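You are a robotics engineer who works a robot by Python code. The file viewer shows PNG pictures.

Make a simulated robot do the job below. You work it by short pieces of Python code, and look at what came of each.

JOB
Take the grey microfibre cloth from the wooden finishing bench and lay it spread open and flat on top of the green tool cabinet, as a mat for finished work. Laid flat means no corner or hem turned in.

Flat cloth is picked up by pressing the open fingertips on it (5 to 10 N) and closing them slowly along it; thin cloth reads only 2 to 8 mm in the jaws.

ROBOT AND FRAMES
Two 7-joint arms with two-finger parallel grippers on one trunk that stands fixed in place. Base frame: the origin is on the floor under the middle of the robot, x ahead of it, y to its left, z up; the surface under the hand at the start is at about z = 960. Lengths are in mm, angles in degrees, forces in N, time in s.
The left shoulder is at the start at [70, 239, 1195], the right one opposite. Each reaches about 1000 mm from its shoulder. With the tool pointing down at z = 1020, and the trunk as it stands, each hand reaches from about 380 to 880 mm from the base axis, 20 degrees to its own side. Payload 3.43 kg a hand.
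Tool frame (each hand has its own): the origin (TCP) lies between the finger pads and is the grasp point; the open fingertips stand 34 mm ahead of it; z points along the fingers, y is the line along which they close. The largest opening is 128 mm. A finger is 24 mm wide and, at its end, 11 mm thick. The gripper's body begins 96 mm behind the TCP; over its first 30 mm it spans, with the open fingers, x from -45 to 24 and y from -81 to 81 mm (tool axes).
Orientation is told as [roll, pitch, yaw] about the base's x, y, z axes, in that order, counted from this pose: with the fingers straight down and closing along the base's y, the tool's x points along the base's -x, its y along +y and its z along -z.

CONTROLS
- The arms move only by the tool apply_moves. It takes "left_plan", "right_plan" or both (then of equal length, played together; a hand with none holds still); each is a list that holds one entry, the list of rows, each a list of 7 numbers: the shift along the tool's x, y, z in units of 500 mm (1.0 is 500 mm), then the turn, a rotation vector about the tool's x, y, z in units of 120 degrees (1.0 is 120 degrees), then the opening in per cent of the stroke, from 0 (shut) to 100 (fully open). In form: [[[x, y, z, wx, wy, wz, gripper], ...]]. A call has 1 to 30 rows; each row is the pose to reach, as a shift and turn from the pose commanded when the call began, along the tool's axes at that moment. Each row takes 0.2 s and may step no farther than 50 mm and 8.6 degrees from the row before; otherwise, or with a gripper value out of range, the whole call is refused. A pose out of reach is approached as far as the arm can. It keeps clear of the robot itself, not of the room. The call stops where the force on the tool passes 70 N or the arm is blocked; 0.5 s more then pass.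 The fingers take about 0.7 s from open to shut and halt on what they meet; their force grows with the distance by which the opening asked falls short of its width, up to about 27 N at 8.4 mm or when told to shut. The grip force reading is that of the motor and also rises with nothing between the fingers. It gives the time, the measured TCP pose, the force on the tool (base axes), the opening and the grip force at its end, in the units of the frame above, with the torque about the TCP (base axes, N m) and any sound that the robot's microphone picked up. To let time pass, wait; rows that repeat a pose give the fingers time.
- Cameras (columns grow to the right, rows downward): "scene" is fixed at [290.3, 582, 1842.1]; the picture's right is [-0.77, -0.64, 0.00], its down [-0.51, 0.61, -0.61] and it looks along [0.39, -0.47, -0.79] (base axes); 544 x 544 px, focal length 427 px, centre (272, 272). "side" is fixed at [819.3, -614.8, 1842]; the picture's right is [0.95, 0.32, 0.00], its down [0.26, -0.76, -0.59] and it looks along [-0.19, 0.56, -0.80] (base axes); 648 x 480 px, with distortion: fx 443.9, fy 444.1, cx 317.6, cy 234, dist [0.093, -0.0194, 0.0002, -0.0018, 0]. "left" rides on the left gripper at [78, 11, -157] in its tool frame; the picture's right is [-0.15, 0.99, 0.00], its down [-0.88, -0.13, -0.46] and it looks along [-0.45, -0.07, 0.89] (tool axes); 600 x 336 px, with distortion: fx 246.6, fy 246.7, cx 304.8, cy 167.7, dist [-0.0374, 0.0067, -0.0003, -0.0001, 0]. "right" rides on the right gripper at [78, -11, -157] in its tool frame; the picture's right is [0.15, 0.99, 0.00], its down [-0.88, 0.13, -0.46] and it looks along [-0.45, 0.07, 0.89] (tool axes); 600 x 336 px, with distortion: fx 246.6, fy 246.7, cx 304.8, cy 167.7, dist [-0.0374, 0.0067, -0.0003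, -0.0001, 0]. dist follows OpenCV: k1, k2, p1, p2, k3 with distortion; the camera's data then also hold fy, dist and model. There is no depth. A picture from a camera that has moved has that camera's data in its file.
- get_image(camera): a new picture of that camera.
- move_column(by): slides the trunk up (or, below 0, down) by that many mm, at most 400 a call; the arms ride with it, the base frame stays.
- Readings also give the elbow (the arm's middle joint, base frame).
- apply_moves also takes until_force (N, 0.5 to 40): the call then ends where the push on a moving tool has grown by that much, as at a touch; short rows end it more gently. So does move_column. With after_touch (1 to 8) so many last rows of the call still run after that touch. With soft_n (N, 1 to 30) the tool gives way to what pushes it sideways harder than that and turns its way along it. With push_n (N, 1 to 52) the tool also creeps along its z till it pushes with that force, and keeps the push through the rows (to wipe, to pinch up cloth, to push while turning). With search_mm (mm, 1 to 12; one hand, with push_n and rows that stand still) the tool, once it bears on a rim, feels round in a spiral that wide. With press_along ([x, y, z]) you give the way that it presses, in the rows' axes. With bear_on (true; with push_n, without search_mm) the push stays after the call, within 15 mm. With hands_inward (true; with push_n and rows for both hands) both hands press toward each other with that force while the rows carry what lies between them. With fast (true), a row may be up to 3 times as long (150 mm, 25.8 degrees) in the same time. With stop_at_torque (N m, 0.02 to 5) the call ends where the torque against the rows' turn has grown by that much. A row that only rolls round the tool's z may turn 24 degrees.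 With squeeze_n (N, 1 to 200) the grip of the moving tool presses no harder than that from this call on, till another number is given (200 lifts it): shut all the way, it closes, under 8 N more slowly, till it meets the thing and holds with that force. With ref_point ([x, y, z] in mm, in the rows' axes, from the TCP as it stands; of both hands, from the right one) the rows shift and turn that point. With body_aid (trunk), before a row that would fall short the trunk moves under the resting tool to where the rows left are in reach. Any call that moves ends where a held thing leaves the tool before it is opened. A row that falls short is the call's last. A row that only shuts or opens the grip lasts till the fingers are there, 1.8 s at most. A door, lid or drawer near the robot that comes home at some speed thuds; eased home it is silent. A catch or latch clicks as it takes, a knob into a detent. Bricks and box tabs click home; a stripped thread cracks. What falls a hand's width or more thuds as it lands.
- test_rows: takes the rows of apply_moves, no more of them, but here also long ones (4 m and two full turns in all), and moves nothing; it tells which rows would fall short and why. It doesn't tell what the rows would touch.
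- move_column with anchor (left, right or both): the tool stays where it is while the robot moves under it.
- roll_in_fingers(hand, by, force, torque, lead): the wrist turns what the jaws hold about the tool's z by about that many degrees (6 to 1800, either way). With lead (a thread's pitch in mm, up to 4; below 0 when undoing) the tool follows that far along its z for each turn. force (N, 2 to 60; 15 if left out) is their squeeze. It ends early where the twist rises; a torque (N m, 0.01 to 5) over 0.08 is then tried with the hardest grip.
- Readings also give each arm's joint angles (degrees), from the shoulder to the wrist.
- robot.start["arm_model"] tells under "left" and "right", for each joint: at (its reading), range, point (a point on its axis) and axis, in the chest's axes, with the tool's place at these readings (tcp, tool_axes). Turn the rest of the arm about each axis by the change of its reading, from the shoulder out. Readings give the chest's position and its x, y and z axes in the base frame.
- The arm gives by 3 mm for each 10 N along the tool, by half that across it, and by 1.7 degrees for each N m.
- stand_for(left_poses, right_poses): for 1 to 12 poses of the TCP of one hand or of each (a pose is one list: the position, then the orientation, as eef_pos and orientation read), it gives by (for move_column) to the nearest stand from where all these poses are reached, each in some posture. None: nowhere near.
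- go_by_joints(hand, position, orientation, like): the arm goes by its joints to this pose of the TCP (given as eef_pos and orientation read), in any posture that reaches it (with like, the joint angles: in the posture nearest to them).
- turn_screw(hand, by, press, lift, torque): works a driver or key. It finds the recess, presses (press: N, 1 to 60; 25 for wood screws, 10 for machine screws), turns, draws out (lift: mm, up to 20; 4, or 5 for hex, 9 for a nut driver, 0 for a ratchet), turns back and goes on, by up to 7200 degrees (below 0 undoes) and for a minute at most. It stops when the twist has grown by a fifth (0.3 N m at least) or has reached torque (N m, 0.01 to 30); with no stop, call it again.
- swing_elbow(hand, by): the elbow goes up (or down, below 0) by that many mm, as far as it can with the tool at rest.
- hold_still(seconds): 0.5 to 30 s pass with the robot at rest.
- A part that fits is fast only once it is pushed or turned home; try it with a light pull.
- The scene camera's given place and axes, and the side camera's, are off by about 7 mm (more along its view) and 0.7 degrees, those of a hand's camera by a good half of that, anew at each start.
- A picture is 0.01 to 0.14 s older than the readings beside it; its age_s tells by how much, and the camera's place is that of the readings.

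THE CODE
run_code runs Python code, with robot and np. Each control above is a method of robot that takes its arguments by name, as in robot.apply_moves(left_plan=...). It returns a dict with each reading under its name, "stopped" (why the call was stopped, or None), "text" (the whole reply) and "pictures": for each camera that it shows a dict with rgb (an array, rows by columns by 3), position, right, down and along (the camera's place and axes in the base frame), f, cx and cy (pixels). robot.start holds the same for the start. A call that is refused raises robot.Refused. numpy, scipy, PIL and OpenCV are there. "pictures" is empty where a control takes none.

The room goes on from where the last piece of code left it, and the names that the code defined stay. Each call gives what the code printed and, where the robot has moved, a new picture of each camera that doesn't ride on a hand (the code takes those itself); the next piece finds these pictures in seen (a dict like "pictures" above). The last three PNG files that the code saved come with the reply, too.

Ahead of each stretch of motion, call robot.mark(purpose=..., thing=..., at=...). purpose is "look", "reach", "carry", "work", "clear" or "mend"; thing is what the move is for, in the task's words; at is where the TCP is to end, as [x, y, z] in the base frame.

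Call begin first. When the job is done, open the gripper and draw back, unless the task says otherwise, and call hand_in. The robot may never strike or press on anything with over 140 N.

Request:
begin()

```text
The code runs in /workdir/runs/start0.
time: 0.0
left_eef_pos: [537.2, 331.1, 1200.3]
left_orientation: [-0.2, 0.0, 0.0]
left_ft_force: [0.5, 1.0, 1.2]
left_moment: [0.01, -0.02, -0.01]
left_grip_width: 128.0
left_grip_force: 0.0
left_joint angles: [106.8, 52.8, -74.2, 103.6, 108.2, -115.2, 56.4]
left_elbow: [340.0, 561.7, 1286.5]
right_eef_pos: [701.3, -173.7, 1235.1]
right_orientation: [0.0, 0.0, 0.1]
right_ft_force: [0.6, -0.8, -0.4]
right_moment: [0.03, 0.0, -0.01]
right_grip_width: 127.9
right_grip_force: 0.1
right_joint angles: [110.5, 21.9, -82.3, 63.1, -79.3, 111.8, -135.4]
right_elbow: [454.9, -368.9, 1342.6]
trunk travel left (down, up): [-675.0, 265.0]
chest position: [5.2, 1.0, 1194.8]
chest axes: [[1.0, 0.0, -0.0044], [0.0, 1.0, -0.0008], [0.0044, 0.0008, 1.0]]
at 0 s; pictures: scene, side
```

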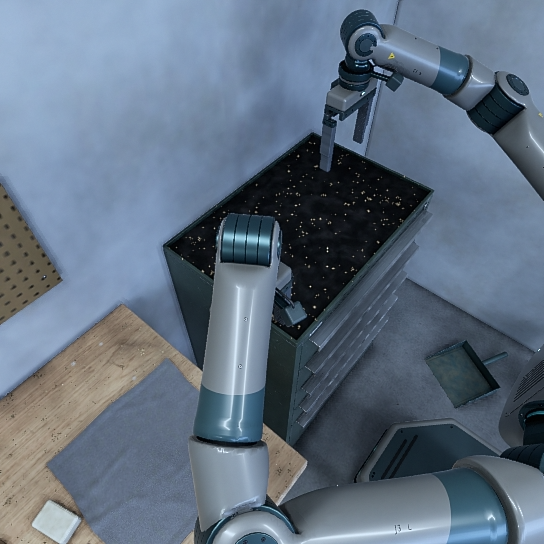

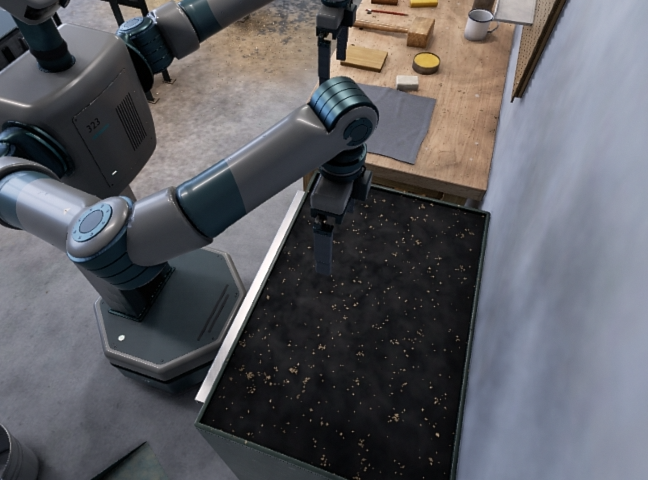

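```python
from PIL import Image
import numpy as np, cv2
print(robot.start.keys())
for k,v in robot.start.items():
    if k not in ('pictures','text'): print(k, v)
P={}
for c in ['scene','side','left','right']:
    r=robot.get_image(camera=c)
    P[c]=r['pictures'][c]
    print(c,{k:v for k,v in P[c].items() if k!='rgb'})
def save(p,name,scale=2,crop=None):
    im=Image.fromarray(p['rgb'] if isinstance(p,dict) else p)
    if crop: im=im.crop(crop)
    im=im.resize((int(im.width*scale),int(im.height*scale)),Image.LANCZOS)
    im.save(name)
save(P['scene'],'scene.png');save(P['left'],'left.png');save(P['right'],'right.png')
```

```text
dict_keys(['stopped', 'text', 'time', 'left_eef_pos', 'left_orientation', 'left_ft_force', 'left_moment', 'left_grip_width', 'left_grip_force', 'left_joint angles', 'left_elbow', 'right_eef_pos', 'right_orientation', 'right_ft_force', 'right_moment', 'right_grip_width', 'right_grip_force', 'right_joint angles', 'right_elbow', 'trunk travel left (down, up)', 'chest position', 'chest axes', 'pictures', 'arm_model'])
stopped None
time 0.0
left_eef_pos [537.2, 331.1, 1200.3]
left_orientation [-0.2, 0.0, 0.0]
left_ft_force [0.5, 1.0, 1.2]
left_moment [0.01, -0.02, -0.01]
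left_grip_width 128.0
left_grip_force 0.0
left_joint angles [106.8, 52.8, -74.2, 103.6, 108.2, -115.2, 56.4]
left_elbow [340.0, 561.7, 1286.5]
right_eef_pos [701.3, -173.7, 1235.1]
right_orientation [0.0, 0.0, 0.1]
right_ft_force [0.6, -0.8, -0.4]
right_moment [0.03, 0.0, -0.01]
right_grip_width 127.9
right_grip_force 0.1
right_joint angles [110.5, 21.9, -82.3, 63.1, -79.3, 111.8, -135.4]
right_elbow [454.9, -368.9, 1342.6]
trunk travel left (down, up) [-675.0, 265.0]
chest position [5.2, 1.0, 1194.8]
chest axes [[1.0, 0.0, -0.0044], [0.0, 1.0, -0.0008], [0.0044, 0.0008, 1.0]]
arm_model {'left': {'at': [106.83, 52.77, -74.18, 103.6, 108.16, -115.22, 56.39], 'range': [[-66.0, 170.0], [-23.0, 147.0], [-147.0, 147.0], [2.0, 144.0], [-164.0, 164.0], [-115.0, 115.0], [-172.0, 172.0]], 'point': [[64.7, 162.3, 0.8], [64.7, 238.5, 0.8], [139.0, 340.8, 23.8], [333.7, 560.5, 93.1], [410.7, 500.1, 148.8], [524.7, 327.7, 247.1], [525.1, 327.7, 192.1]], 'axis': [[0.0, -1.0, -0.0008], [-0.2938, -0.0008, 0.9559], [-0.5783, -0.7961, -0.1784], [0.4901, -0.1642, -0.856], [-0.4979, 0.7534, -0.4296], [-0.8326, -0.5539, -0.0064], [-0.0075, -0.0003, 1.0]], 'slides': [False, False, False, False, False, False, False], 'tcp': [526.4, 327.8, 11.1], 'tool_axes': [[-1.0, -0.0004, -0.0075], [-0.0004, 1.0, 0.0003], [0.0075, 0.0003, -1.0]]}, 'right': {'at': [110.5, 21.9, -82.25, 63.13, -79.32, 111.85, -135.38], 'range': [[-66.0, 170.0], [-23.0, 147.0], [-147.0, 147.0], [2.0, 144.0], [-164.0, 164.0], [-115.0, 115.0], [-172.0, 172.0]], 'point': [[64.7, -164.3, 0.5], [64.7, -240.4, 0.5], [176.2, -288.4, 42.7], [446.1, -370.3, 149.6], [537.8, -324.6, 196.1], [688.4, -175.5, 282.7], [688.9, -175.4, 227.7]], 'axis': [[0.0, -1.0, -0.0008], [0.3544, 0.0008, -0.9351], [0.8676, -0.3732, 0.3285], [-0.3982, -0.1258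, 0.9086], [0.6578, 0.6512, 0.3784], [-0.7021, 0.7121, -0.0051], [0.0084, 0.0011, -1.0]], 'slides': [False, False, False, False, False, False, False], 'tcp': [690.4, -175.2, 46.7], 'tool_axes': [[-1.0, 0.0004, -0.0084], [0.0004, 1.0, 0.0011], [0.0084, 0.0011, -1.0]]}}
scene {'position': array([ 290.3,  582. , 1842.1]), 'right': array([-0.7706, -0.6373,  0.    ]), 'down': array([-0.5065,  0.6125, -0.6069]), 'along': array([ 0.3868, -0.4677, -0.7948]), 'f': 426.9, 'cx': 272.0, 'cy': 272.0, 'age_s': 0.09}
side {'position': array([ 819.3, -614.8, 1842. ]), 'right': array([0.9469, 0.3215, 0.    ]), 'down': array([ 0.2585, -0.7612, -0.5948]), 'along': array([-0.1912,  0.5632, -0.8039]), 'f': 443.9, 'cx': 317.6, 'cy': 234.0, 'fy': 444.1, 'dist': array([ 0.093 , -0.0194,  0.0002, -0.0018,  0.    ]), 'model': 'radial', 'age_s': 0.106}
left {'position': array([ 459.6,  342.2, 1357.3]), 'right': array([ 0.1472,  0.9891, -0.0018]), 'down': array([ 0.88  , -0.1301,  0.4568]), 'along': array([ 0.4516, -0.0688, -0.8896]), 'f': 246.6, 'cx': 304.8, 'cy': 167.7, 'fy': 246.7, 'dist': array([-0.0374,  0.0067, -0.0003, -0.0001,  0.    ]), 'model': 'radial', 'age_s': 0.098}
right {'position': array([ 624.4, -184.3, 1390.3]), 'right': array([-1.453e-01,  9.894e-01,  6.000e-04]), 'down': array([0.8802, 0.129 , 0.4568]), 'along': array([ 0.4518,  0.0669, -0.8896]), 'f': 246.6, 'cx': 304.8, 'cy': 167.7, 'fy': 246.7, 'dist': array([-0.0374,  0.0067, -0.0003, -0.0001,  0.    ]), 'model': 'radial', 'age_s': 0.098}
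at 0 s; pictures: scene.png, left.png, right.png
```

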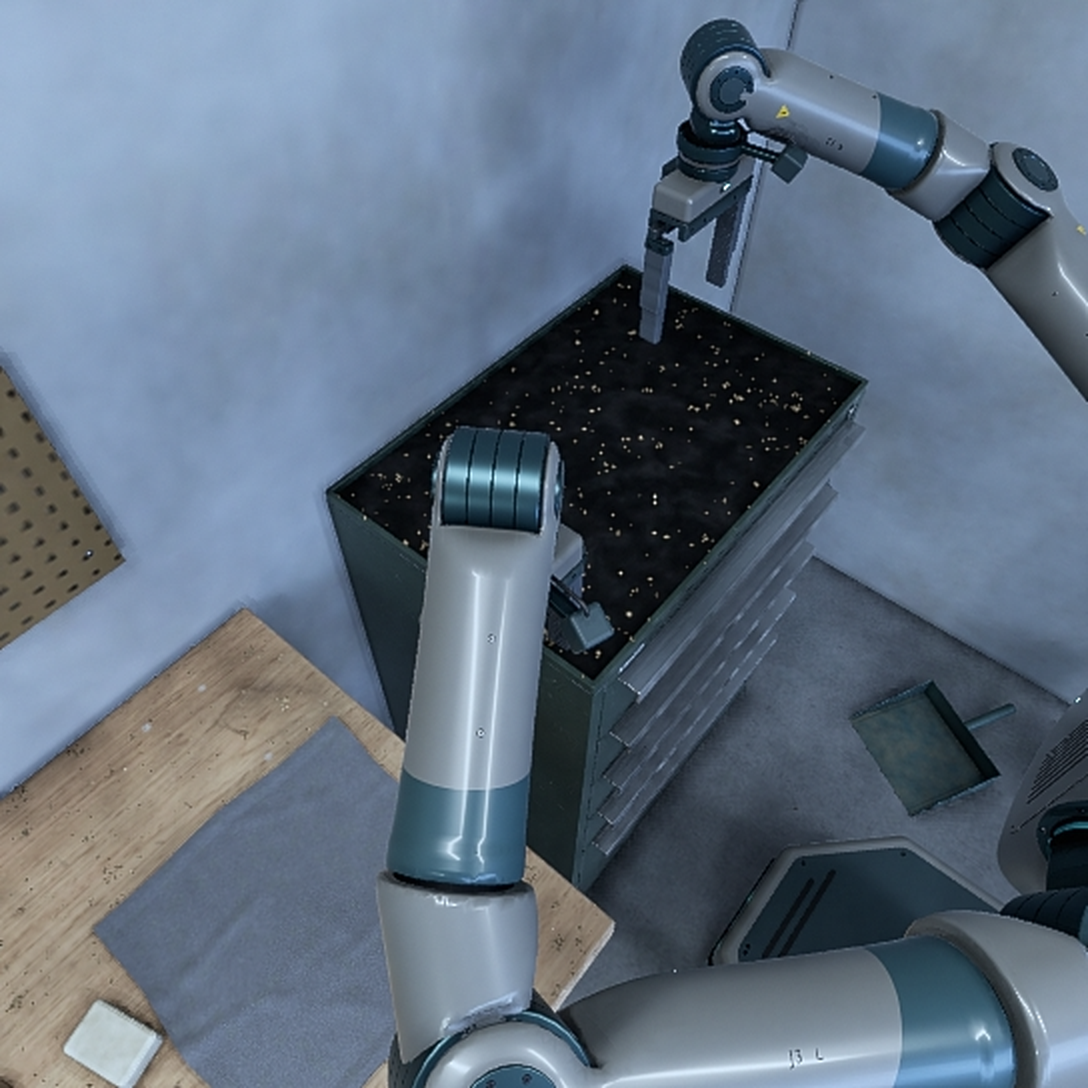

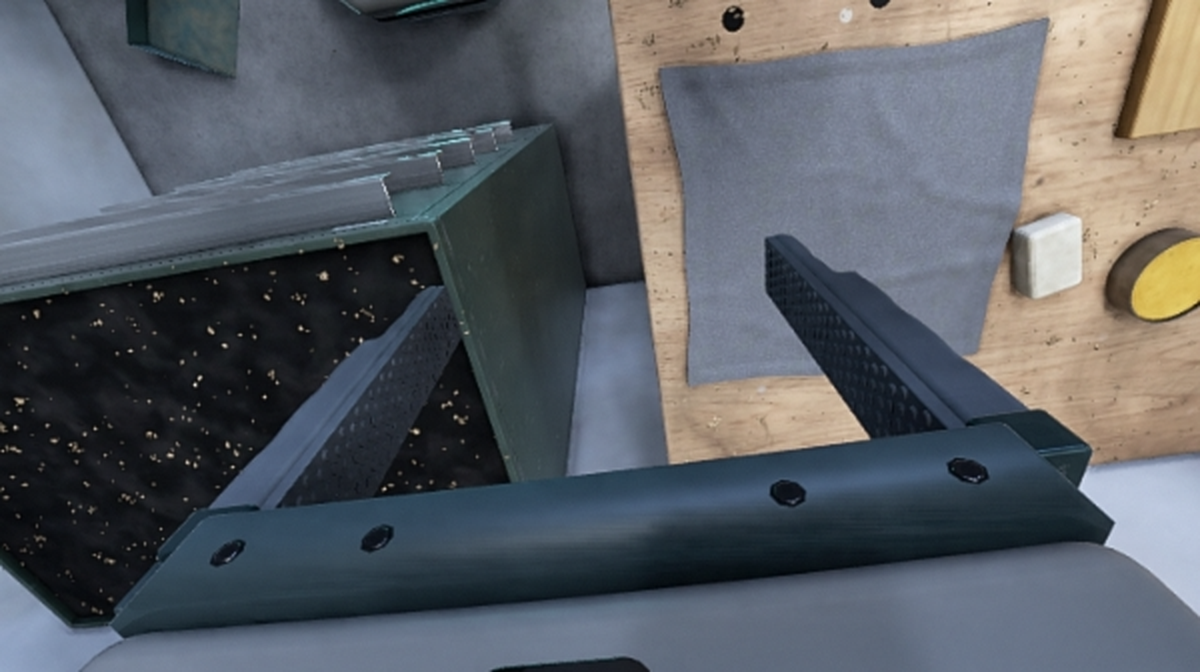

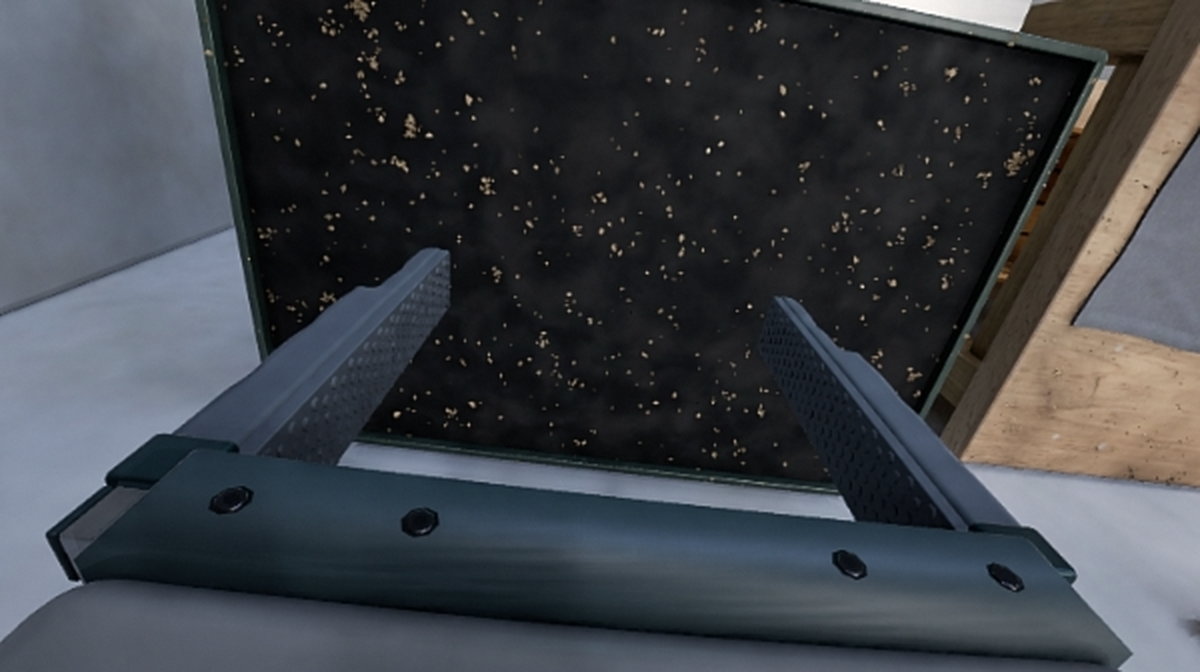

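```python
def ray(p,u,v):
    K=np.array([[p['f'],0,p['cx']],[0,p.get('fy',p['f']),p['cy']],[0,0,1.]])
    d=np.array(p.get('dist',np.zeros(5)),float)
    x,y=cv2.undistortPointsIter(np.array([[[u,v]]],float),K,d,None,None,(3,100,1e-9))[0,0]
    r=np.array(p['right'])*x+np.array(p['down'])*y+np.array(p['along'])
    return np.array(p['position'],float),r/np.linalg.norm(r)
def onz(p,u,v,z):
    o,r=ray(p,u,v); return o+r*(z-o[2])/r[2]
def proj(p,X):
    X=np.atleast_2d(np.array(X,float))-p['position']
    c=np.stack([X@p['right'],X@p['down'],X@p['along']],1)
    K=np.array([[p['f'],0,p['cx']],[0,p.get('fy',p['f']),p['cy']],[0,0,1.]])
    d=np.array(p.get('dist',np.zeros(5)),float)
    uv,_=cv2.projectPoints(c,np.zeros(3),np.zeros(3),K,d)
    return uv[:,0,:]
def tri(*obs):
    A=np.zeros((3,3));b=np.zeros(3);R=[]
    for p,u,v in obs:
        o,r=ray(p,u,v);M=np.eye(3)-np.outer(r,r);A+=M;b+=M@o;R.append((o,M))
    X=np.linalg.solve(A,b)
    return X.round(1),[round(float(np.linalg.norm(M@(X-o))),1) for o,M in R]
save(P['side'],'side.png',2)
save(P['side'],'side_c.png',5,(300,0,540,230))
save(P['left'],'left_c.png',4,(300,0,600,240))
```

```text
at 0 s; pictures: side.png, side_c.png, left_c.png
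```

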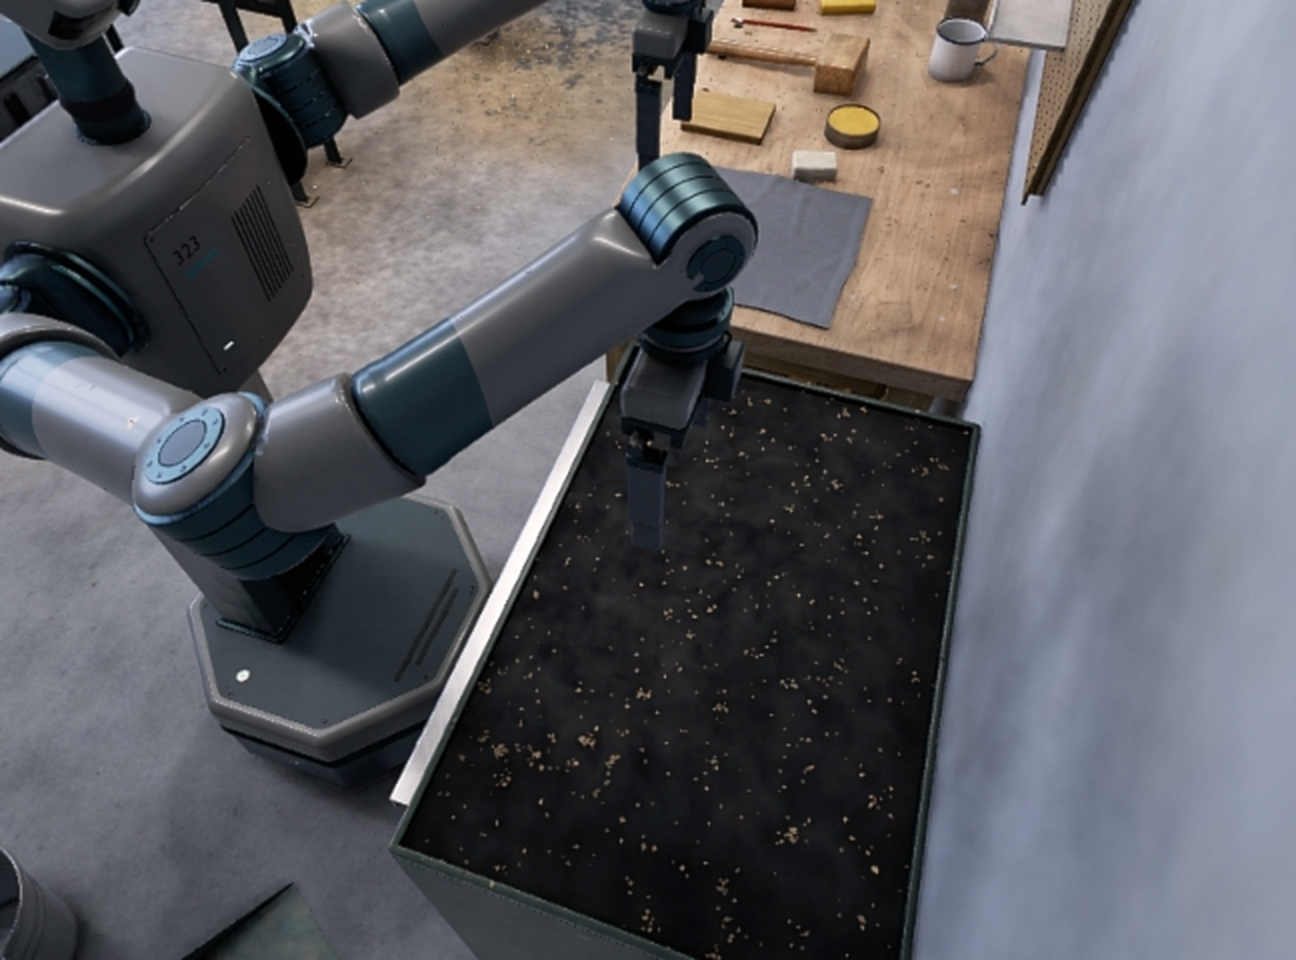

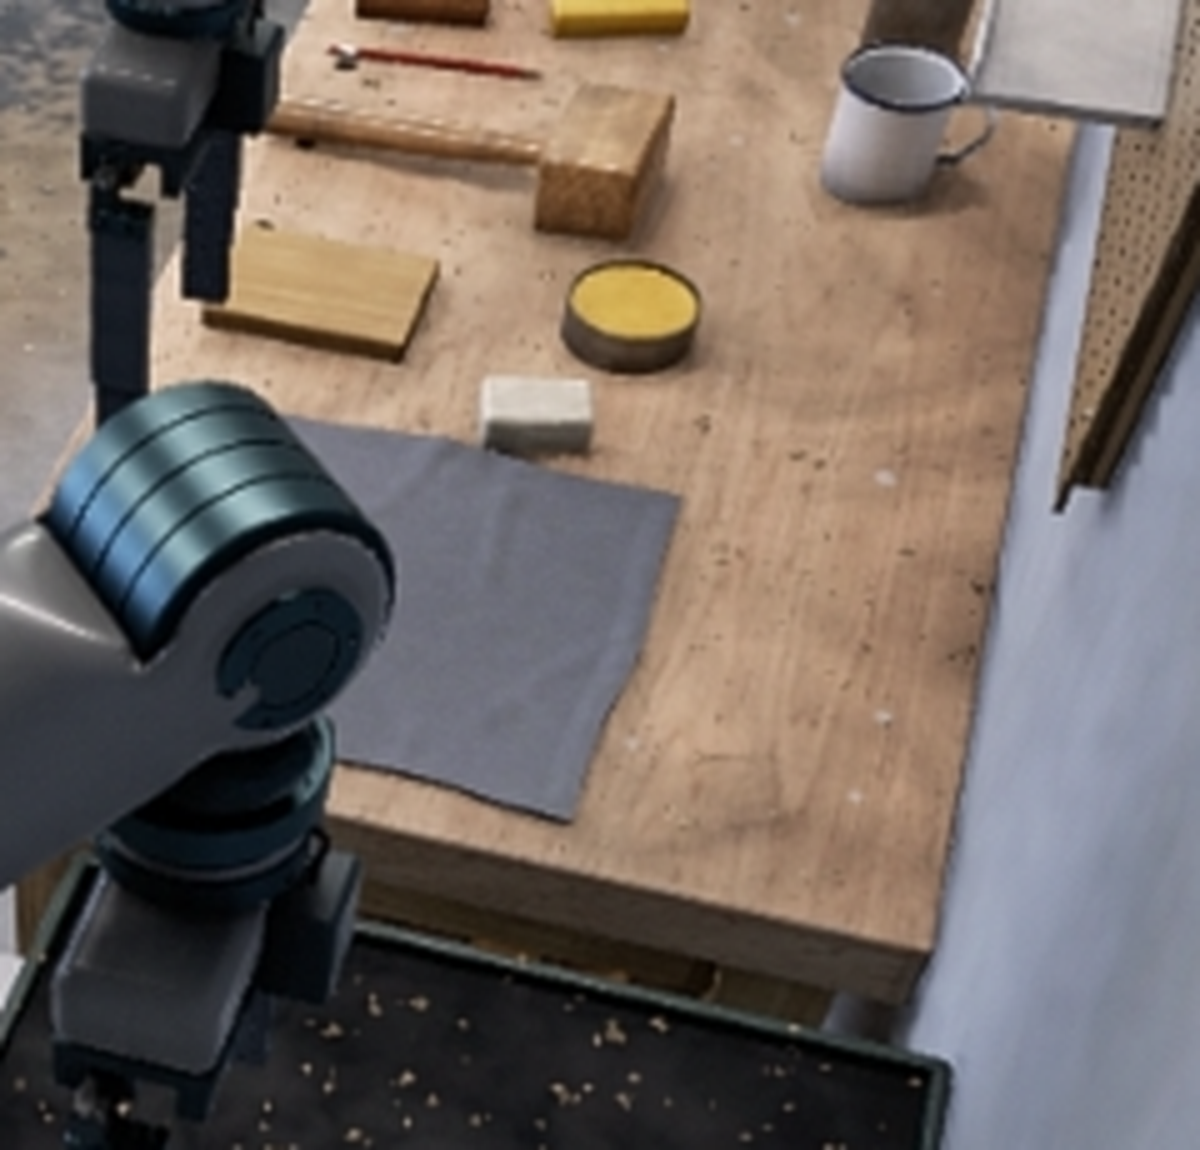

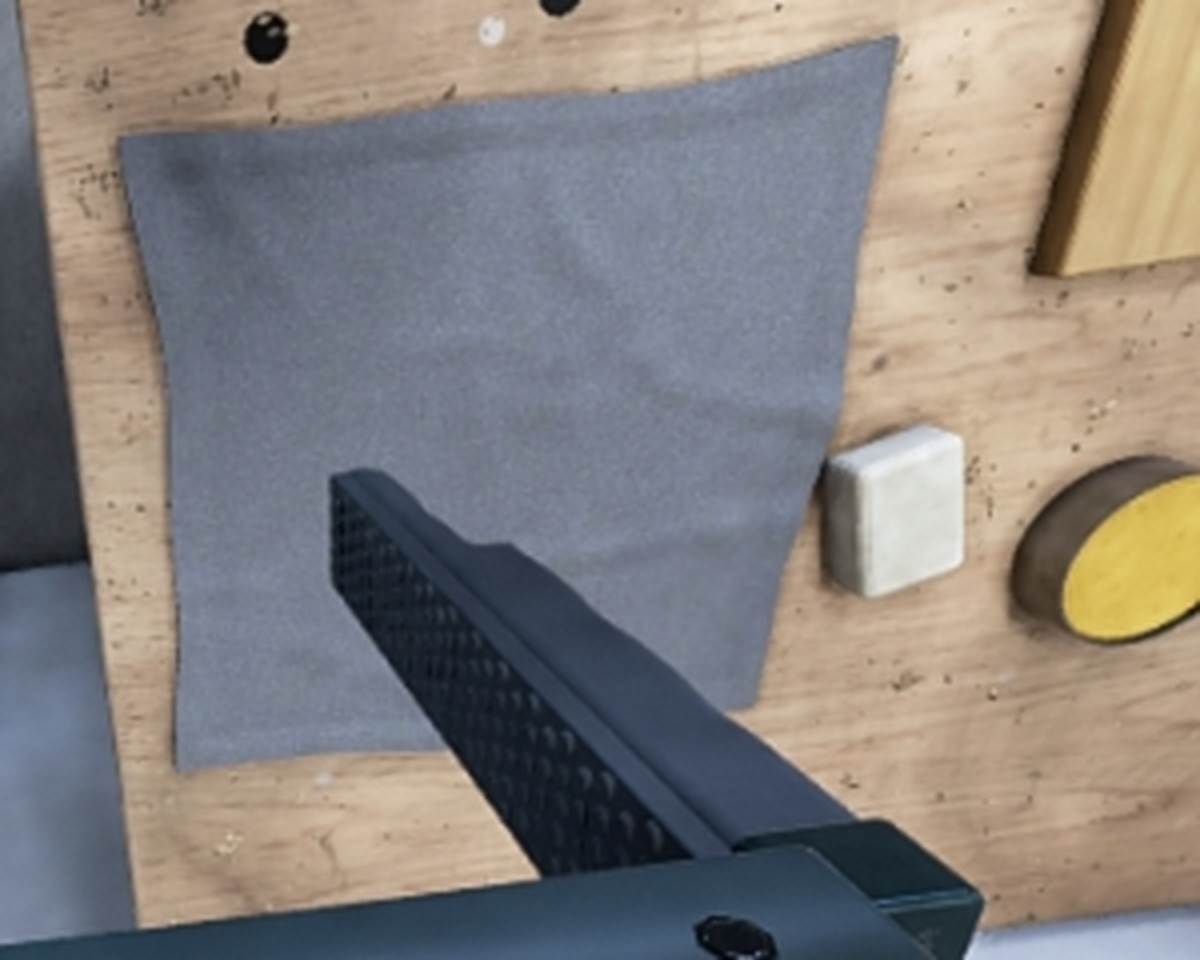

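```python
S,D,L,Rr=P['scene'],P['side'],P['left'],P['right']
# cloth corners
A=tri((S,334/2,715/2),(D,300+572/5,822/5),(L,300+178/4,772/4),(Rr,1072/2,324/2));print('far-right',A)
B=tri((S,92/2,932/2),(D,300+683/5,496/5),(L,300+755/4,706/4));print('far-left',B)
print('bench far right',tri((S,244/2,607/2),(D,300+932/5,948/5)))
for z in (A[0][2],):
    print('near-right',onz(L,300+120/4,137/4,z),'near-left',onz(L,300+897/4,36/4,z), onz(L,300+178/4,772/4,z), onz(L,300+755/4,706/4,z))
    print('bench near right',onz(S,614/2,924/2,z), onz(S,244/2,607/2,z))
    print('bench right edge',onz(L,300+20/4,0,z),onz(L,300+137/4,925/4,z))
print('cab far-left',tri((S,328/2,492/2),(D,980/2,425/2)))
print('cab near-left',tri((S,595/2,686/2),(L,434/2,222/2),(Rr,1106/2,52/2)))
print('cab near-right',tri((S,867/2,381/2),(D,391/2,848/2)))
print('cab far-right',tri((S,626/2,264/2),(L,75/2,627/2)))
print('eraser top',tri((S,100/2,1000/2),(L,300+868/4,597/4),(D,300+592/5,420/5)))
```

```text
far-right (array([783.4, 386.9, 887.5]), [1.7, 4.9, 7.2, 3.8])
far-left (array([789.8, 714.4, 886.9]), [3.8, 5.5, 8.4])
bench far right (array([996.6, 356.5, 887.8]), [1.2, 1.2])
near-right [453.72521154 385.28909488 887.5       ] near-left [459.64592351 708.33815258 887.5       ] [774.88457783 385.284184   887.5       ] [779.75305412 707.11499806 887.5       ]
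bench near right [378.32204625 360.276937   887.5       ] [995.45552236 356.21939297 887.5       ]
bench right edge [398.77973978 350.74223514 887.5       ] [883.68881186 351.99009655 887.5       ]
cab far-left (array([994.7, 189.6, 976.2]), [3.7, 3.7])
cab near-left (array([539.6, 188.4, 967.9]), [1.1, 3.4, 2.5])
cab near-right (array([ 538.3, -483. ,  966.2]), [0.4, 0.4])
cab far-right (array([1004.7, -499.9,  957.2]), [3.7, 3.7])
eraser top (array([716.6, 741.4, 911.6]), [3.4, 8.8, 6.3])
at 0 s; pictures: none, as the robot has not moved
```

```python
from scipy.spatial.transform import Rotation as Rot
from scipy.optimize import least_squares
R0=np.diag([-1.,1,-1])
def ori2R(o): return Rot.from_euler('xyz',o,degrees=True).as_matrix()@R0
def R2ori(R): return Rot.from_matrix(R@R0.T).as_euler('xyz',degrees=True)
AM=robot.start['arm_model']
CH=np.array(robot.start['chest position']); CA=np.array(robot.start['chest axes']).T
def fk(h,q,dz=0,full=False):
    m=AM[h]; R=np.eye(3); t=np.zeros(3); pts=[]
    for i in range(7):
        a=np.array(m['axis'][i]);a/=np.linalg.norm(a);p=np.array(m['point'][i])
        pts.append(R@p+t)
        Ri=Rot.from_rotvec(a*np.radians(q[i]-m['at'][i])).as_matrix()
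        t=R@(p-Ri@p)+t; R=R@Ri
    X=CA@(R@np.array(m['tcp'])+t)+CH+[0,0,dz]; Rt=CA@R@np.array(m['tool_axes']).T
    if full: return X,Rt,[CA@p+CH+[0,0,dz] for p in pts]
    return X,Rt
for h in ('left','right'):
    print(fk(h,AM[h]['at'])[0], R2ori(fk(h,AM[h]['at'])[1]))
def sf(h,pos,o):
    try:
        r=robot.stand_for(**{h+'_poses':[list(map(float,pos))+list(map(float,o))]})
        return r['text']
    except Exception as e: return 'ERR '+str(e)
print(sf('right',[475,410,920],[0,0,0]))
print(sf('right',[475,410,920],[30,0,0]))
print(sf('right',[475,410,920],[45,0,0]))
print(sf('left',[760,410,920],[0,0,0]))
```

```text
[ 531.64884  328.80888 1203.3216 ] [-0.02863304 -0.17759555  0.02309624]
[ 695.80548 -174.16264 1238.6024 ] [ 0.01718304 -0.22917898 -0.02289819]
by: None
by: 0.0
by: -100.0
by: 0.0
at 0 s; pictures: scene, side
```

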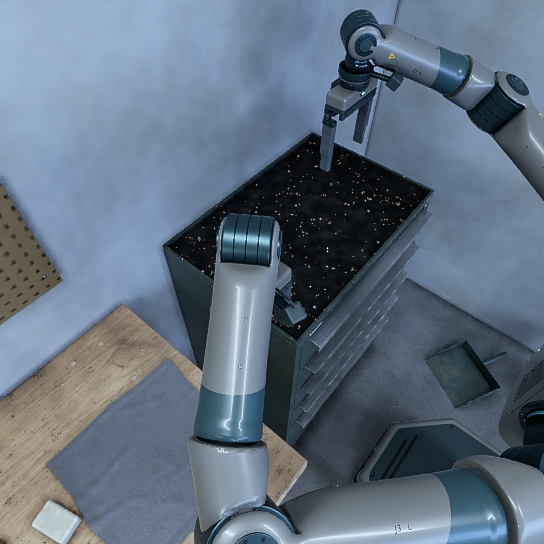

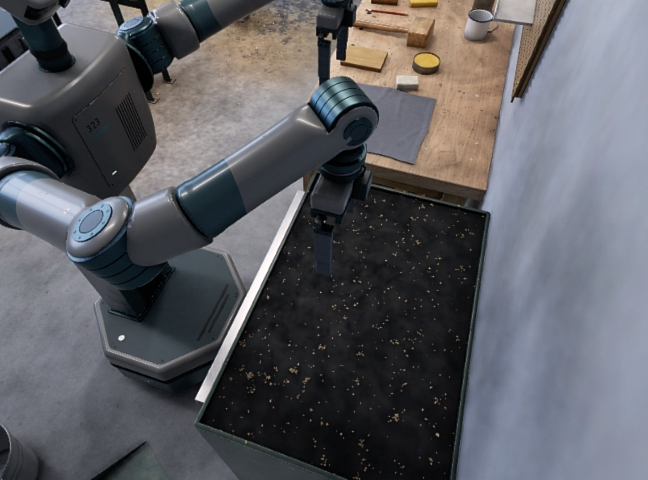

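```python
def Rty(yaw,tilt,roll=0):
    # tilt>0: fingers point ahead (along the yawed +x), about the closing axis
    return (Rot.from_euler('z',yaw,degrees=True)*Rot.from_euler('x',roll,degrees=True)*Rot.from_euler('y',-tilt,degrees=True)).as_matrix()@R0
print(Rty(0,30)[:,2])
for yaw in (0,10,20,30,45,60):
    row=[]
    for tilt in (10,20,30,40,50):
        R=Rty(yaw,tilt); tip=np.array([470,420,887.]); pos=tip-34*R[:,2]
        row.append(sf('right',pos,R2ori(R)))
    print(yaw,row)
```

```text
[ 0.5        0.        -0.8660254]
0 ['by: None', 'by: None', 'by: None', 'by: None', 'by: None']
10 ['by: None', 'by: None', 'by: None', 'by: None', 'by: None']
20 ['by: None', 'by: None', 'by: None', 'by: None', 'by: None']
30 ['by: None', 'by: None', 'by: None', 'by: None', 'by: None']
45 ['by: None', 'by: None', 'by: None', 'by: None', 'by: 0.0']
60 ['by: None', 'by: None', 'by: None', 'by: 0.0', 'by: 0.0']
at 0 s; pictures: scene, side
```

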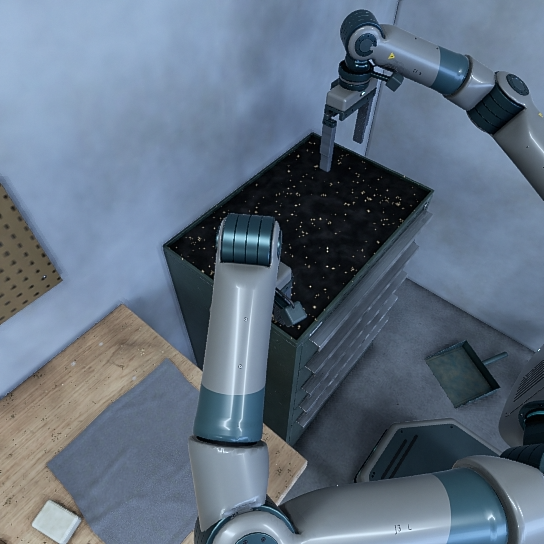

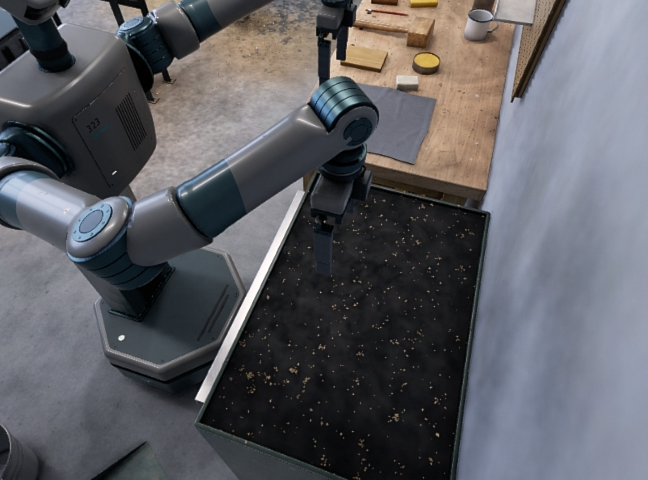

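```python
def ik(h,X,R,q0,dz=0,wq=0.02,margin=1.0):
    rg=np.array(AM[h]['range']); lo=rg[:,0]+margin; hi=rg[:,1]-margin
    q0=np.clip(np.array(q0,float),lo+1e-3,hi-1e-3)
    def f(q):
        x,r=fk(h,q,dz); x=x+[5.5,1,-3]
        return np.concatenate([x-X,300*Rot.from_matrix(r@R.T).as_rotvec(),wq*(q-q0)])
    s=least_squares(f,q0,bounds=(lo,hi))
    e=f(s.x)
    return s.x,np.linalg.norm(e[:3]),np.degrees(np.linalg.norm(e[3:6])/300)
qR=np.array(AM['right']['at']);qL=np.array(AM['left']['at'])
np.set_printoptions(suppress=True,precision=1,linewidth=160)
for dz in (0,150,250):
  for yaw,tilt in ((45,35),(45,40),(45,45),(45,50),(60,30),(60,35),(60,40),(75,30),(90,20),(90,25),(90,30)):
    R=Rty(yaw,tilt); tip=np.array([485,415,887.]); pos=tip-34*R[:,2]
    q,e,a=ik('right',pos,R,[70,-15,-80,60,-60,60,-120],dz)
    print(dz,yaw,tilt,q,round(e,1),round(a,1),fk('right',q,dz,True)[2][3])
```

```text
0 45 35 [  74.1  -22.   -90.    85.  -136.4   75.9 -116.5] 14.4 2.1 [ 440.1  -48.7 1089.4]
0 45 40 [  71.   -22.   -90.    86.9 -144.    76.8 -115.1] 7.3 1.0 [ 433.9  -48.7 1069.6]
0 45 45 [  67.8  -22.   -90.3   88.5 -151.6   77.5 -113.8] 0.6 0.1 [ 426.4  -48.7 1049.8]
0 45 50 [  77.2  -22.  -100.9   91.  -151.5   70.9  -98.8] 0.0 0.0 [ 444.2  -49.2 1103.9]
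0 60 30 [  78.1  -22.   -90.    79.3 -122.2   69.2 -135.7] 6.2 0.8 [ 446.6  -48.7 1115.5]
0 60 35 [  87.   -22.  -100.6   82.3 -120.1   57.2 -124.6] 0.0 0.0 [ 454.3  -49.2 1169.3]
0 60 40 [  84.4  -19.9 -100.4   86.4 -129.1   56.6 -119.9] 0.0 0.0 [ 459.4  -63.4 1151.2]
0 75 30 [  89.1  -22.  -100.8   75.5 -102.1   52.4 -151.7] 0.0 0.0 [ 455.   -49.2 1183.2]
0 90 20 [  86.5  -22.   -95.3   72.7  -97.1   62.5 -171. ] 24.4 4.6 [ 454.   -48.8 1168.7]
0 90 25 [  88.7  -22.   -99.    72.7  -94.1   55.5 -171. ] 13.2 3.3 [ 454.8  -49.1 1181.5]
0 90 30 [  91.9  -21.2 -104.3   74.3  -90.    45.9 -171. ] 7.3 2.3 [ 458.   -55.2 1199.9]
150 45 35 [  51.9  -22.   -90.    73.9 -155.4   70.1 -126.6] 9.9 1.3 [ 373.   -48.7 1107.8]
150 45 40 [  49.4  -22.   -90.3   74.4 -162.2   68.8 -124.9] 1.2 0.2 [ 362.1  -48.7 1094.5]
150 45 45 [  59.3  -22.  -104.3   76.6 -160.3   62.9 -107.3] 0.0 0.0 [ 397.1  -49.6 1141.4]
150 45 50 [  64.   -22.  -111.6   78.9 -163.    59.9  -96.1] 3.9 1.1 [ 411.6  -50.8 1165.4]
150 60 30 [  57.   -22.   -90.1   69.6 -139.6   64.8 -145.1] 5.6 0.7 [ 392.8  -48.7 1135.5]
150 60 35 [  66.7  -22.  -104.1   72.  -135.7   53.5 -130.4] 0.0 0.0 [ 420.7  -49.6 1185.4]
150 60 40 [  68.2  -20.7 -108.4   75.5 -142.2   49.  -121.3] 0.0 0.0 [ 428.2  -59.2 1190.9]
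150 75 30 [  65.2  -22.   -97.7   65.6 -121.4   53.8 -160.7] 0.0 0.0 [ 417.6  -49.  1179.6]
150 90 20 [  72.7  -22.  -104.    67.9 -108.7   54.  -171. ] 32.6 5.9 [ 435.4  -49.6 1222.8]
150 90 25 [  74.4  -22.  -107.5   67.5 -106.    47.1 -171. ] 22.1 4.5 [ 438.5  -50.1 1231.7]
150 90 30 [  76.6  -22.  -112.3   67.5 -102.2   38.6 -171. ] 13.7 3.3 [ 442.5  -51.  1244. ]
250 45 35 [  42.6  -22.   -91.    62.6 -163.    58.9 -130. ] 14.7 1.8 [ 330.   -48.7 1161.3]
250 45 40 [  47.3  -22.  -100.4   63.1 -163.    54.5 -118.9] 9.0 1.2 [ 349.   -49.2 1179.6]
250 45 45 [  53.   -22.  -110.1   65.1 -163.    50.7 -106.5] 11.1 2.5 [ 371.4  -50.5 1204.3]
250 45 50 [  56.7  -22.  -115.1   66.7 -163.    48.5  -99.8] 16.8 5.8 [ 385.   -51.5 1221.6]
250 60 30 [  46.5  -22.   -90.    59.3 -147.1   55.5 -151.4] 12.8 1.5 [ 349.4  -48.7 1180.4]
250 60 35 [  45.2  -22.   -90.5   58.8 -151.3   51.7 -149.4] 1.1 0.1 [ 342.7  -48.7 1173.5]
250 60 40 [  56.3  -22.  -110.6   61.7 -148.7   40.8 -126.4] 0.0 0.0 [ 384.4  -50.6 1221.4]
250 75 30 [  51.   -22.   -93.3   55.4 -131.4   49.3 -171. ] 8.7 1.0 [ 368.2  -48.7 1201.7]
250 90 20 [  63.7  -22.  -109.6   61.8 -116.    46.8 -171. ] 45.0 7.8 [ 410.9  -50.4 1264.7]
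250 90 25 [  64.7  -22.  -112.6   61.1 -113.8   40.4 -171. ] 35.0 6.4 [ 413.5  -51.  1269. ]
250 90 30 [  65.8  -22.  -116.3   60.4 -111.1   33.2 -171. ] 26.5 5.2 [ 416.4  -51.8 1273.9]
at 0 s; pictures: none, as the robot has not moved
```

```python
from scipy.spatial.transform import Slerp
state=dict(robot.start)
def pose(h,st=None):
    st=st or state
    return np.array(st[h+'_eef_pos'],float),ori2R(st[h+'_orientation'])
CMD={h:pose(h) for h in ('left','right')}
def rows_from(h,poses,grips,base=None):
    p0,Rr0=base or CMD[h]; out=[]
    for (p,R),g in zip(poses,grips):
        d=Rr0.T@(np.array(p)-p0)/500; w=np.degrees(Rot.from_matrix(Rr0.T@R).as_rotvec())/120
        out.append([float(x) for x in d]+[float(x) for x in w]+[float(np.clip(g,0,100))])
    return [out]
def steps(h,poses,base=None):
    pp,RR=base or CMD[h]; a=b=0
    for p,R in poses:
        a=max(a,np.linalg.norm(p-pp)); b=max(b,np.degrees(Rot.from_matrix(RR.T@R).magnitude())); pp,RR=p,R
    return round(a,1),round(b,1)
def ease(n):
    t=np.arange(1,n+1)/n; return t*t*(3-2*t)
def bez(pts,t):
    pts=[np.array(p,float) for p in pts]
    while len(pts)>1: pts=[a*(1-t)+b*t for a,b in zip(pts[:-1],pts[1:])]
    return pts[0]
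def slerp(Ra,Rb,t): return Slerp([0,1],Rot.from_matrix([Ra,Rb]))(float(np.clip(t,0,1))).as_matrix()
OFF=np.array([12,0,34.])   # low edge of the fingertips in tool axes
def tcp_of(c,R): return np.array(c,float)-R@OFF
def tip_of(p,R): return p+R@OFF
def show(r):
    for k in ('stopped','time','left_eef_pos','left_orientation','left_ft_force','left_grip_width','left_grip_force','left_joint angles','right_eef_pos','right_orientation','right_ft_force','right_grip_width','right_grip_force','right_joint angles','chest position'):
        if k in r: print(k,r[k])
RgR=Rty(55,43); RgL=Rty(-55,40)
ZB=884
cR=np.array([454+38,386+28,ZB]); cL=np.array([460+38,710-28,ZB])
preR=tcp_of(cR+[-10,-14,55],RgR); preL=tcp_of(cL+[-10,14,55],RgL)
n=24; T=ease(n)
pR0,RR0=CMD['right']; pL0,RL0=CMD['left']
pathR=[(bez([pR0,[580,120,1200],[470,340,1090],preR],t),slerp(RR0,RgR,t*1.1)) for t in T]
pathL=[(bez([pL0,[520,520,1180],[480,710,1080],preL],t),slerp(RL0,RgL,t*1.1)) for t in T]
print(steps('right',pathR),steps('left',pathL))
g=[100+(55-100)*t for t in T]
extraR=[(tcp_of(cR+[0,0,z],RgR),RgR) for z in (25,-5)]
extraL=[(tcp_of(cL+[0,0,z],RgL),RgL) for z in (25,-5)]
r=robot.test_rows(left_plan=rows_from('left',pathL+extraL,g+[55,55]),right_plan=rows_from('right',pathR+extraR,g+[55,55]))
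print(r['text'])
for h,path in (('right',pathR+extraR),('left',pathL+extraL)):
    q=np.array(AM[h]['at'])
    for i,(p,R) in enumerate(path):
        q,e,a=ik(h,p,R,q)
        if i%3==1: print(h,i,p,q,round(e,1),fk(h,q,0,True)[2][3])
```

```text
(np.float64(47.3), np.float64(4.7)) (np.float64(32.4), np.float64(4.6))
every row is in reach
right 1 [ 694.2 -156.4 1232.9] [ 110.2   21.7  -81.7   65.9  -78.8  110.8 -133.6] 0.0 [ 453.  -367.7 1341.2]
right 4 [ 661.1  -77.8 1220.6] [ 109.1   19.5  -79.6   77.   -78.3  105.1 -125.7] 0.0 [ 459.8 -351.9 1336.4]
right 7 [ 611.    38.2 1193.9] [ 107.3   12.8  -78.3   88.2  -81.9   96.3 -117.3] 0.0 [ 473.4 -303.3 1328. ]
right 10 [ 557.1  161.3 1151.6] [ 104.9    2.7  -79.7   95.   -91.3   86.8 -111.5] 0.0 [ 483.5 -227.3 1311. ]
right 13 [ 512.3  266.1 1098.2] [ 101.3   -7.4  -84.    97.  -104.5   77.9 -109.5] 0.0 [ 481.8 -152.3 1280.7]
right 16 [ 485.   337.5 1043.2] [  96.6  -14.1  -90.    96.3 -118.    69.7 -110.3] 0.0 [ 474.8 -103.5 1242.2]
right 19 [474.7 374.7 998.1] [  92.2  -17.2  -95.1   94.5 -127.9   63.3 -111.7] 0.0 [ 469.4  -81.7 1207.7]
right 22 [473.7 387.4 973.8] [  90.   -19.   -97.1   91.8 -130.    62.  -111.5] 0.0 [ 464.4  -69.2 1191.2]
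right 25 [483.7 402.2 912.1] [  84.3  -21.1 -101.9   85.7 -134.6   57.6 -111.9] 0.0 [ 455.7  -55.7 1150. ]
left 1 [ 536.2  342.3 1199. ] [ 108.1   54.7  -76.1  103.8  108.2 -113.8   53.2] 0.0 [ 327.   571.  1287.7]
left 4 [ 530.6  394.4 1190.6] [ 106.6   62.2  -74.4  105.   105.4 -111.7   40.8] 0.0 [ 285.3  603.9 1268.7]
left 7 [ 520.3  474.9 1169.7] [ 103.5   73.6  -72.8  104.3  102.5 -106.1   19.4] 0.0 [ 214.5  641.6 1239.7]
left 10 [ 506.8  563.4 1133.9] [ 99.   84.7 -73.7  98.8 103.4 -96.6  -8.1] 0.0 [ 138.1  663.2 1215.2]
left 13 [ 493.8  638.6 1086.8] [ 94.4  91.5 -78.1  88.6 110.3 -87.3 -37.3] 0.0 [  90.3  668.5 1203.5]
left 16 [ 484.9  685.8 1037.4] [ 90.4  92.9 -84.2  77.2 121.1 -82.  -63.9] 0.0 [  80.7  669.  1198.5]
left 19 [481.2 704.1 996.4] [ 86.7  91.6 -89.4  69.2 130.6 -80.  -81.9] 0.0 [  90.3  668.6 1194.3]
left 22 [480.7 706.4 974.4] [ 84.9  91.3 -91.5  68.4 132.6 -77.7 -84.7] 0.0 [  92.8  668.5 1192.3]
left 25 [490.7 692.4 912.8] [ 79.7  89.2 -96.6  68.7 138.  -69.2 -90. ] 0.0 [ 107.2  667.4 1184.6]
at 0 s; pictures: scene, side
```

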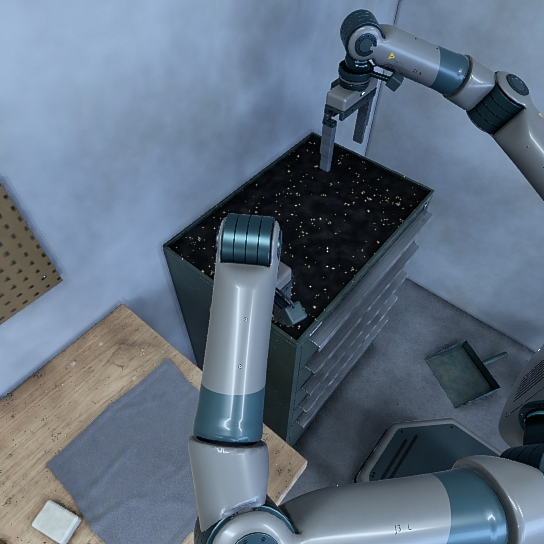

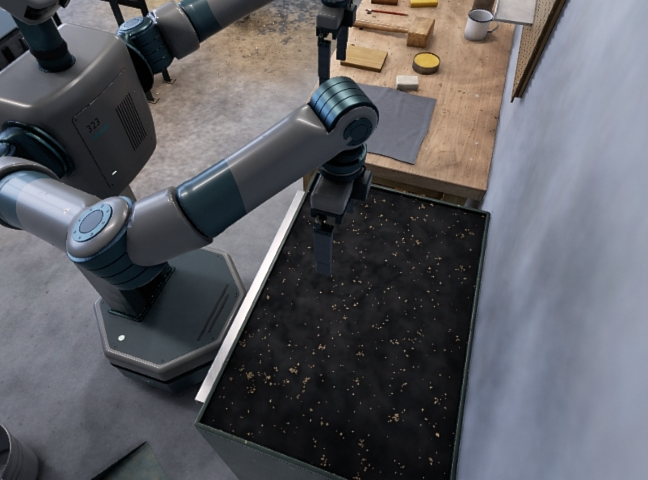

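```python
for h,sg,Rg,c0,q0 in (('right',1,RgR,cR,[84,-21,-102,86,-135,58,-112]),('left',-1,RgL,cL,[80,89,-97,69,138,-69,-90])):
    q=np.array(q0,float)
    for mid,R in (([540,520,1050],Rg),([640,450,1220],Rty(sg*50,47)),([740,330,1300],Rty(sg*45,50)),([860,120,1300],Rty(sg*38,55)),([930,-100,1280],Rty(sg*32,57)),([850,-100,1130],Rty(sg*42,50)),([740,-100,1030],Rty(sg*50,45)),([630,-100,962],Rg)):
        c=np.array(mid,float)+[0,-sg*120,0]
        q,e,a=ik(h,tcp_of(c,R),R,q)
        print(h,c,q,round(e,1),fk(h,q,0,True)[2][3])
```

```text
right [ 540.  400. 1050.] [  97.2  -17.3  -87.3   83.4 -116.6   62.8 -126.1] 0.0 [ 466.   -81.2 1247.1]
right [ 640.  330. 1220.] [ 107.    -9.4  -76.4   74.4 -105.3   67.  -140.2] 0.0 [ 467.  -138.4 1324.3]
right [ 740.  210. 1300.] [ 109.2    0.8  -72.    67.8 -100.3   68.5 -152.8] 0.0 [ 471.6 -214.3 1345.5]
right [ 860.    0. 1300.] [ 104.1   17.7  -69.4   65.1  -98.8   64.1 -167.8] 0.0 [ 471.8 -340.9 1308.2]
right [ 930. -220. 1280.] [ 108.2   34.6  -86.2   65.9  -90.    50.3 -171. ] 22.7 [ 421.9 -455.7 1313.1]
right [ 850. -220. 1130.] [ 102.7   44.8  -93.1   86.1  -90.    45.5 -171. ] 22.3 [ 389.1 -518.3 1265.1]
right [ 740. -220. 1030.] [ 108.1   52.8 -110.8  104.5  -90.    36.1 -171. ] 18.7 [ 343.  -562.  1272.2]
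right [ 630. -220.  962.] [ 126.7   51.5 -146.   118.9  -90.8   14.6 -171. ] 9.8 [ 311.5 -563.2 1341.3]
left [ 540.  640. 1050.] [ 96.3  86.7 -84.9  73.6 123.9 -85.1 -66.3] 0.0 [ 126.1  665.3 1204.4]
left [ 640.  570. 1220.] [110.4  71.5 -80.6  63.8 121.5 -89.8 -48.8] 0.0 [ 224.1  635.5 1258.3]
left [ 740.  450. 1300.] [114.4  56.8 -81.1  61.  117.7 -81.2 -33.7] 0.0 [ 306.1  580.1 1308. ]
left [ 860.  240. 1300.] [111.4  38.7 -84.7  63.7 107.5 -59.9 -11.3] 0.0 [ 398.9  482.2 1327.1]
left [ 930.   20. 1280.] [110.6  14.1 -91.2  51.2  96.  -48.8   8.6] 0.0 [ 466.4  312.4 1343.6]
left [ 850.   20. 1130.] [103.9  25.2 -95.4  76.4  92.2 -44.3  12.9] 0.0 [ 460.3  392.7 1288.5]
left [ 740.   20. 1030.] [100.2  33.1 -99.4  98.2  83.1 -41.9  21.2] 0.0 [ 441.3  446.5 1256.7]
left [630.  20. 962.] [  96.8   37.1 -101.5  115.8   71.   -45.2   33. ] 0.0 [ 429.2  472.2 1231.4]
at 0 s; pictures: none, as the robot has not moved
```

```python
def whole(yc,yawF,tiltF,yawT,tiltT,xT=930):
    out={}
    for h,sg,Rg,c0,path in (('right',1,RgR,cR,pathR),('left',-1,RgL,cL,pathL)):
        ps=[path[i] for i in (5,11,17,23)]+[(tcp_of(c0,Rg),Rg)]
        for mid,R in (([540,520,1050],Rg),([640,450,1220],Rty(sg*48,47)),([740,330,1300],Rty(sg*40,50)),([860,120,1300],Rty(sg*yawT,tiltT)),([xT,yc,1280],Rty(sg*yawT,tiltT)),([850,yc,1130],Rty(sg*(yawT*.7+yawF*.3),tiltT*.7+tiltF*.3)),([740,yc,1030],Rty(sg*(yawT*.3+yawF*.7),tiltT*.3+tiltF*.7)),([630,yc,962],Rty(sg*yawF,tiltF)),([610,yc,962],Rty(sg*yawF,tiltF)),([580,yc,1060],Rty(sg*yawF,tiltF))):
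            c=np.array(mid,float)+[0,-sg*120,0]; ps.append((tcp_of(c,R),R))
        out[h]=ps
    r=robot.test_rows(left_plan=rows_from('left',out['left'],[50]*15),right_plan=rows_from('right',out['right'],[50]*15))
    q=np.array(AM['right']['at']); s=''
    for p,R in out['right']:
        q,e,a=ik('right',p,R,q); s+=' %d(%d)'%(q[6],e)
    print((yc,yawF,tiltF,yawT,tiltT),r['text'],'\n   ',s,q)
whole(-100,45,43,25,50)
whole(-60,45,43,25,50)
whole(-60,40,40,20,45)
whole(-100,35,40,15,45)
whole(-30,45,40,20,45)
```

```text
(-100, 45, 43, 25, 50) right hand would fall short: row 10, 11 (row 10: joint 7 at its end (1 is at the shoulder); short by 60.0 mm and 0.0 degrees; another posture of the arm reaches the last pose; with body_aid the robot looks for a place from which the rows are in reach) 
     -122(0) -110(0) -111(0) -112(0) -113(0) -126(0) -137(0) -146(0) -152(0) -170(14) -169(0) -166(0) -163(0) -160(0) -160(0) [  99.4   67.5  -88.1  128.1  -94.1   55.  -160.1]
(-60, 45, 43, 25, 50) right hand would fall short: row 10, 11 (row 10: joint 7 at its end (1 is at the shoulder); short by 33.0 mm and 0.0 degrees; another posture of the arm reaches the last pose; with body_aid the robot looks for a place from which the rows are in reach) 
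     -122(0) -110(0) -111(0) -112(0) -113(0) -126(0) -137(0) -146(0) -152(0) -170(9) -164(0) -160(0) -154(0) -152(0) -152(0) [  99.3   62.2  -88.   129.7  -98.8   55.9 -152. ]
(-60, 40, 40, 20, 45) right hand would fall short: row 10 (row 10: joint 7 at its end (1 is at the shoulder); short by 19.0 mm and 0.0 degrees; another posture of the arm reaches the last pose; with body_aid the robot looks for a place from which the rows are in reach) 
     -122(0) -110(0) -111(0) -112(0) -113(0) -126(0) -137(0) -146(0) -151(0) -170(6) -158(0) -152(0) -146(0) -143(0) -144(0) [ 100.8   59.7  -88.1  130.2 -100.8   61.2 -144.1]
(-100, 35, 40, 15, 45) every row is in reach 
     -122(0) -110(0) -111(0) -112(0) -113(0) -126(0) -137(0) -146(0) -145(0) -170(0) -155(0) -149(0) -144(0) -142(0) -143(0) [ 101.6   64.3  -88.8  130.9 -101.3   62.1 -143.1]
(-30, 45, 40, 20, 45) right hand would fall short: row 10 (row 10: joint 7 at its end (1 is at the shoulder); short by 5.0 mm and 0.0 degrees; another posture of the arm reaches the last pose; with body_aid the robot looks for a place from which the rows are in reach) 
     -122(0) -110(0) -111(0) -112(0) -113(0) -126(0) -137(0) -146(0) -151(0) -170(3) -158(0) -154(0) -150(0) -147(0) -147(0) [ 100.3   56.4  -87.9  128.8  -99.2   59.8 -147.2]
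at 0 s; pictures: scene, side
```

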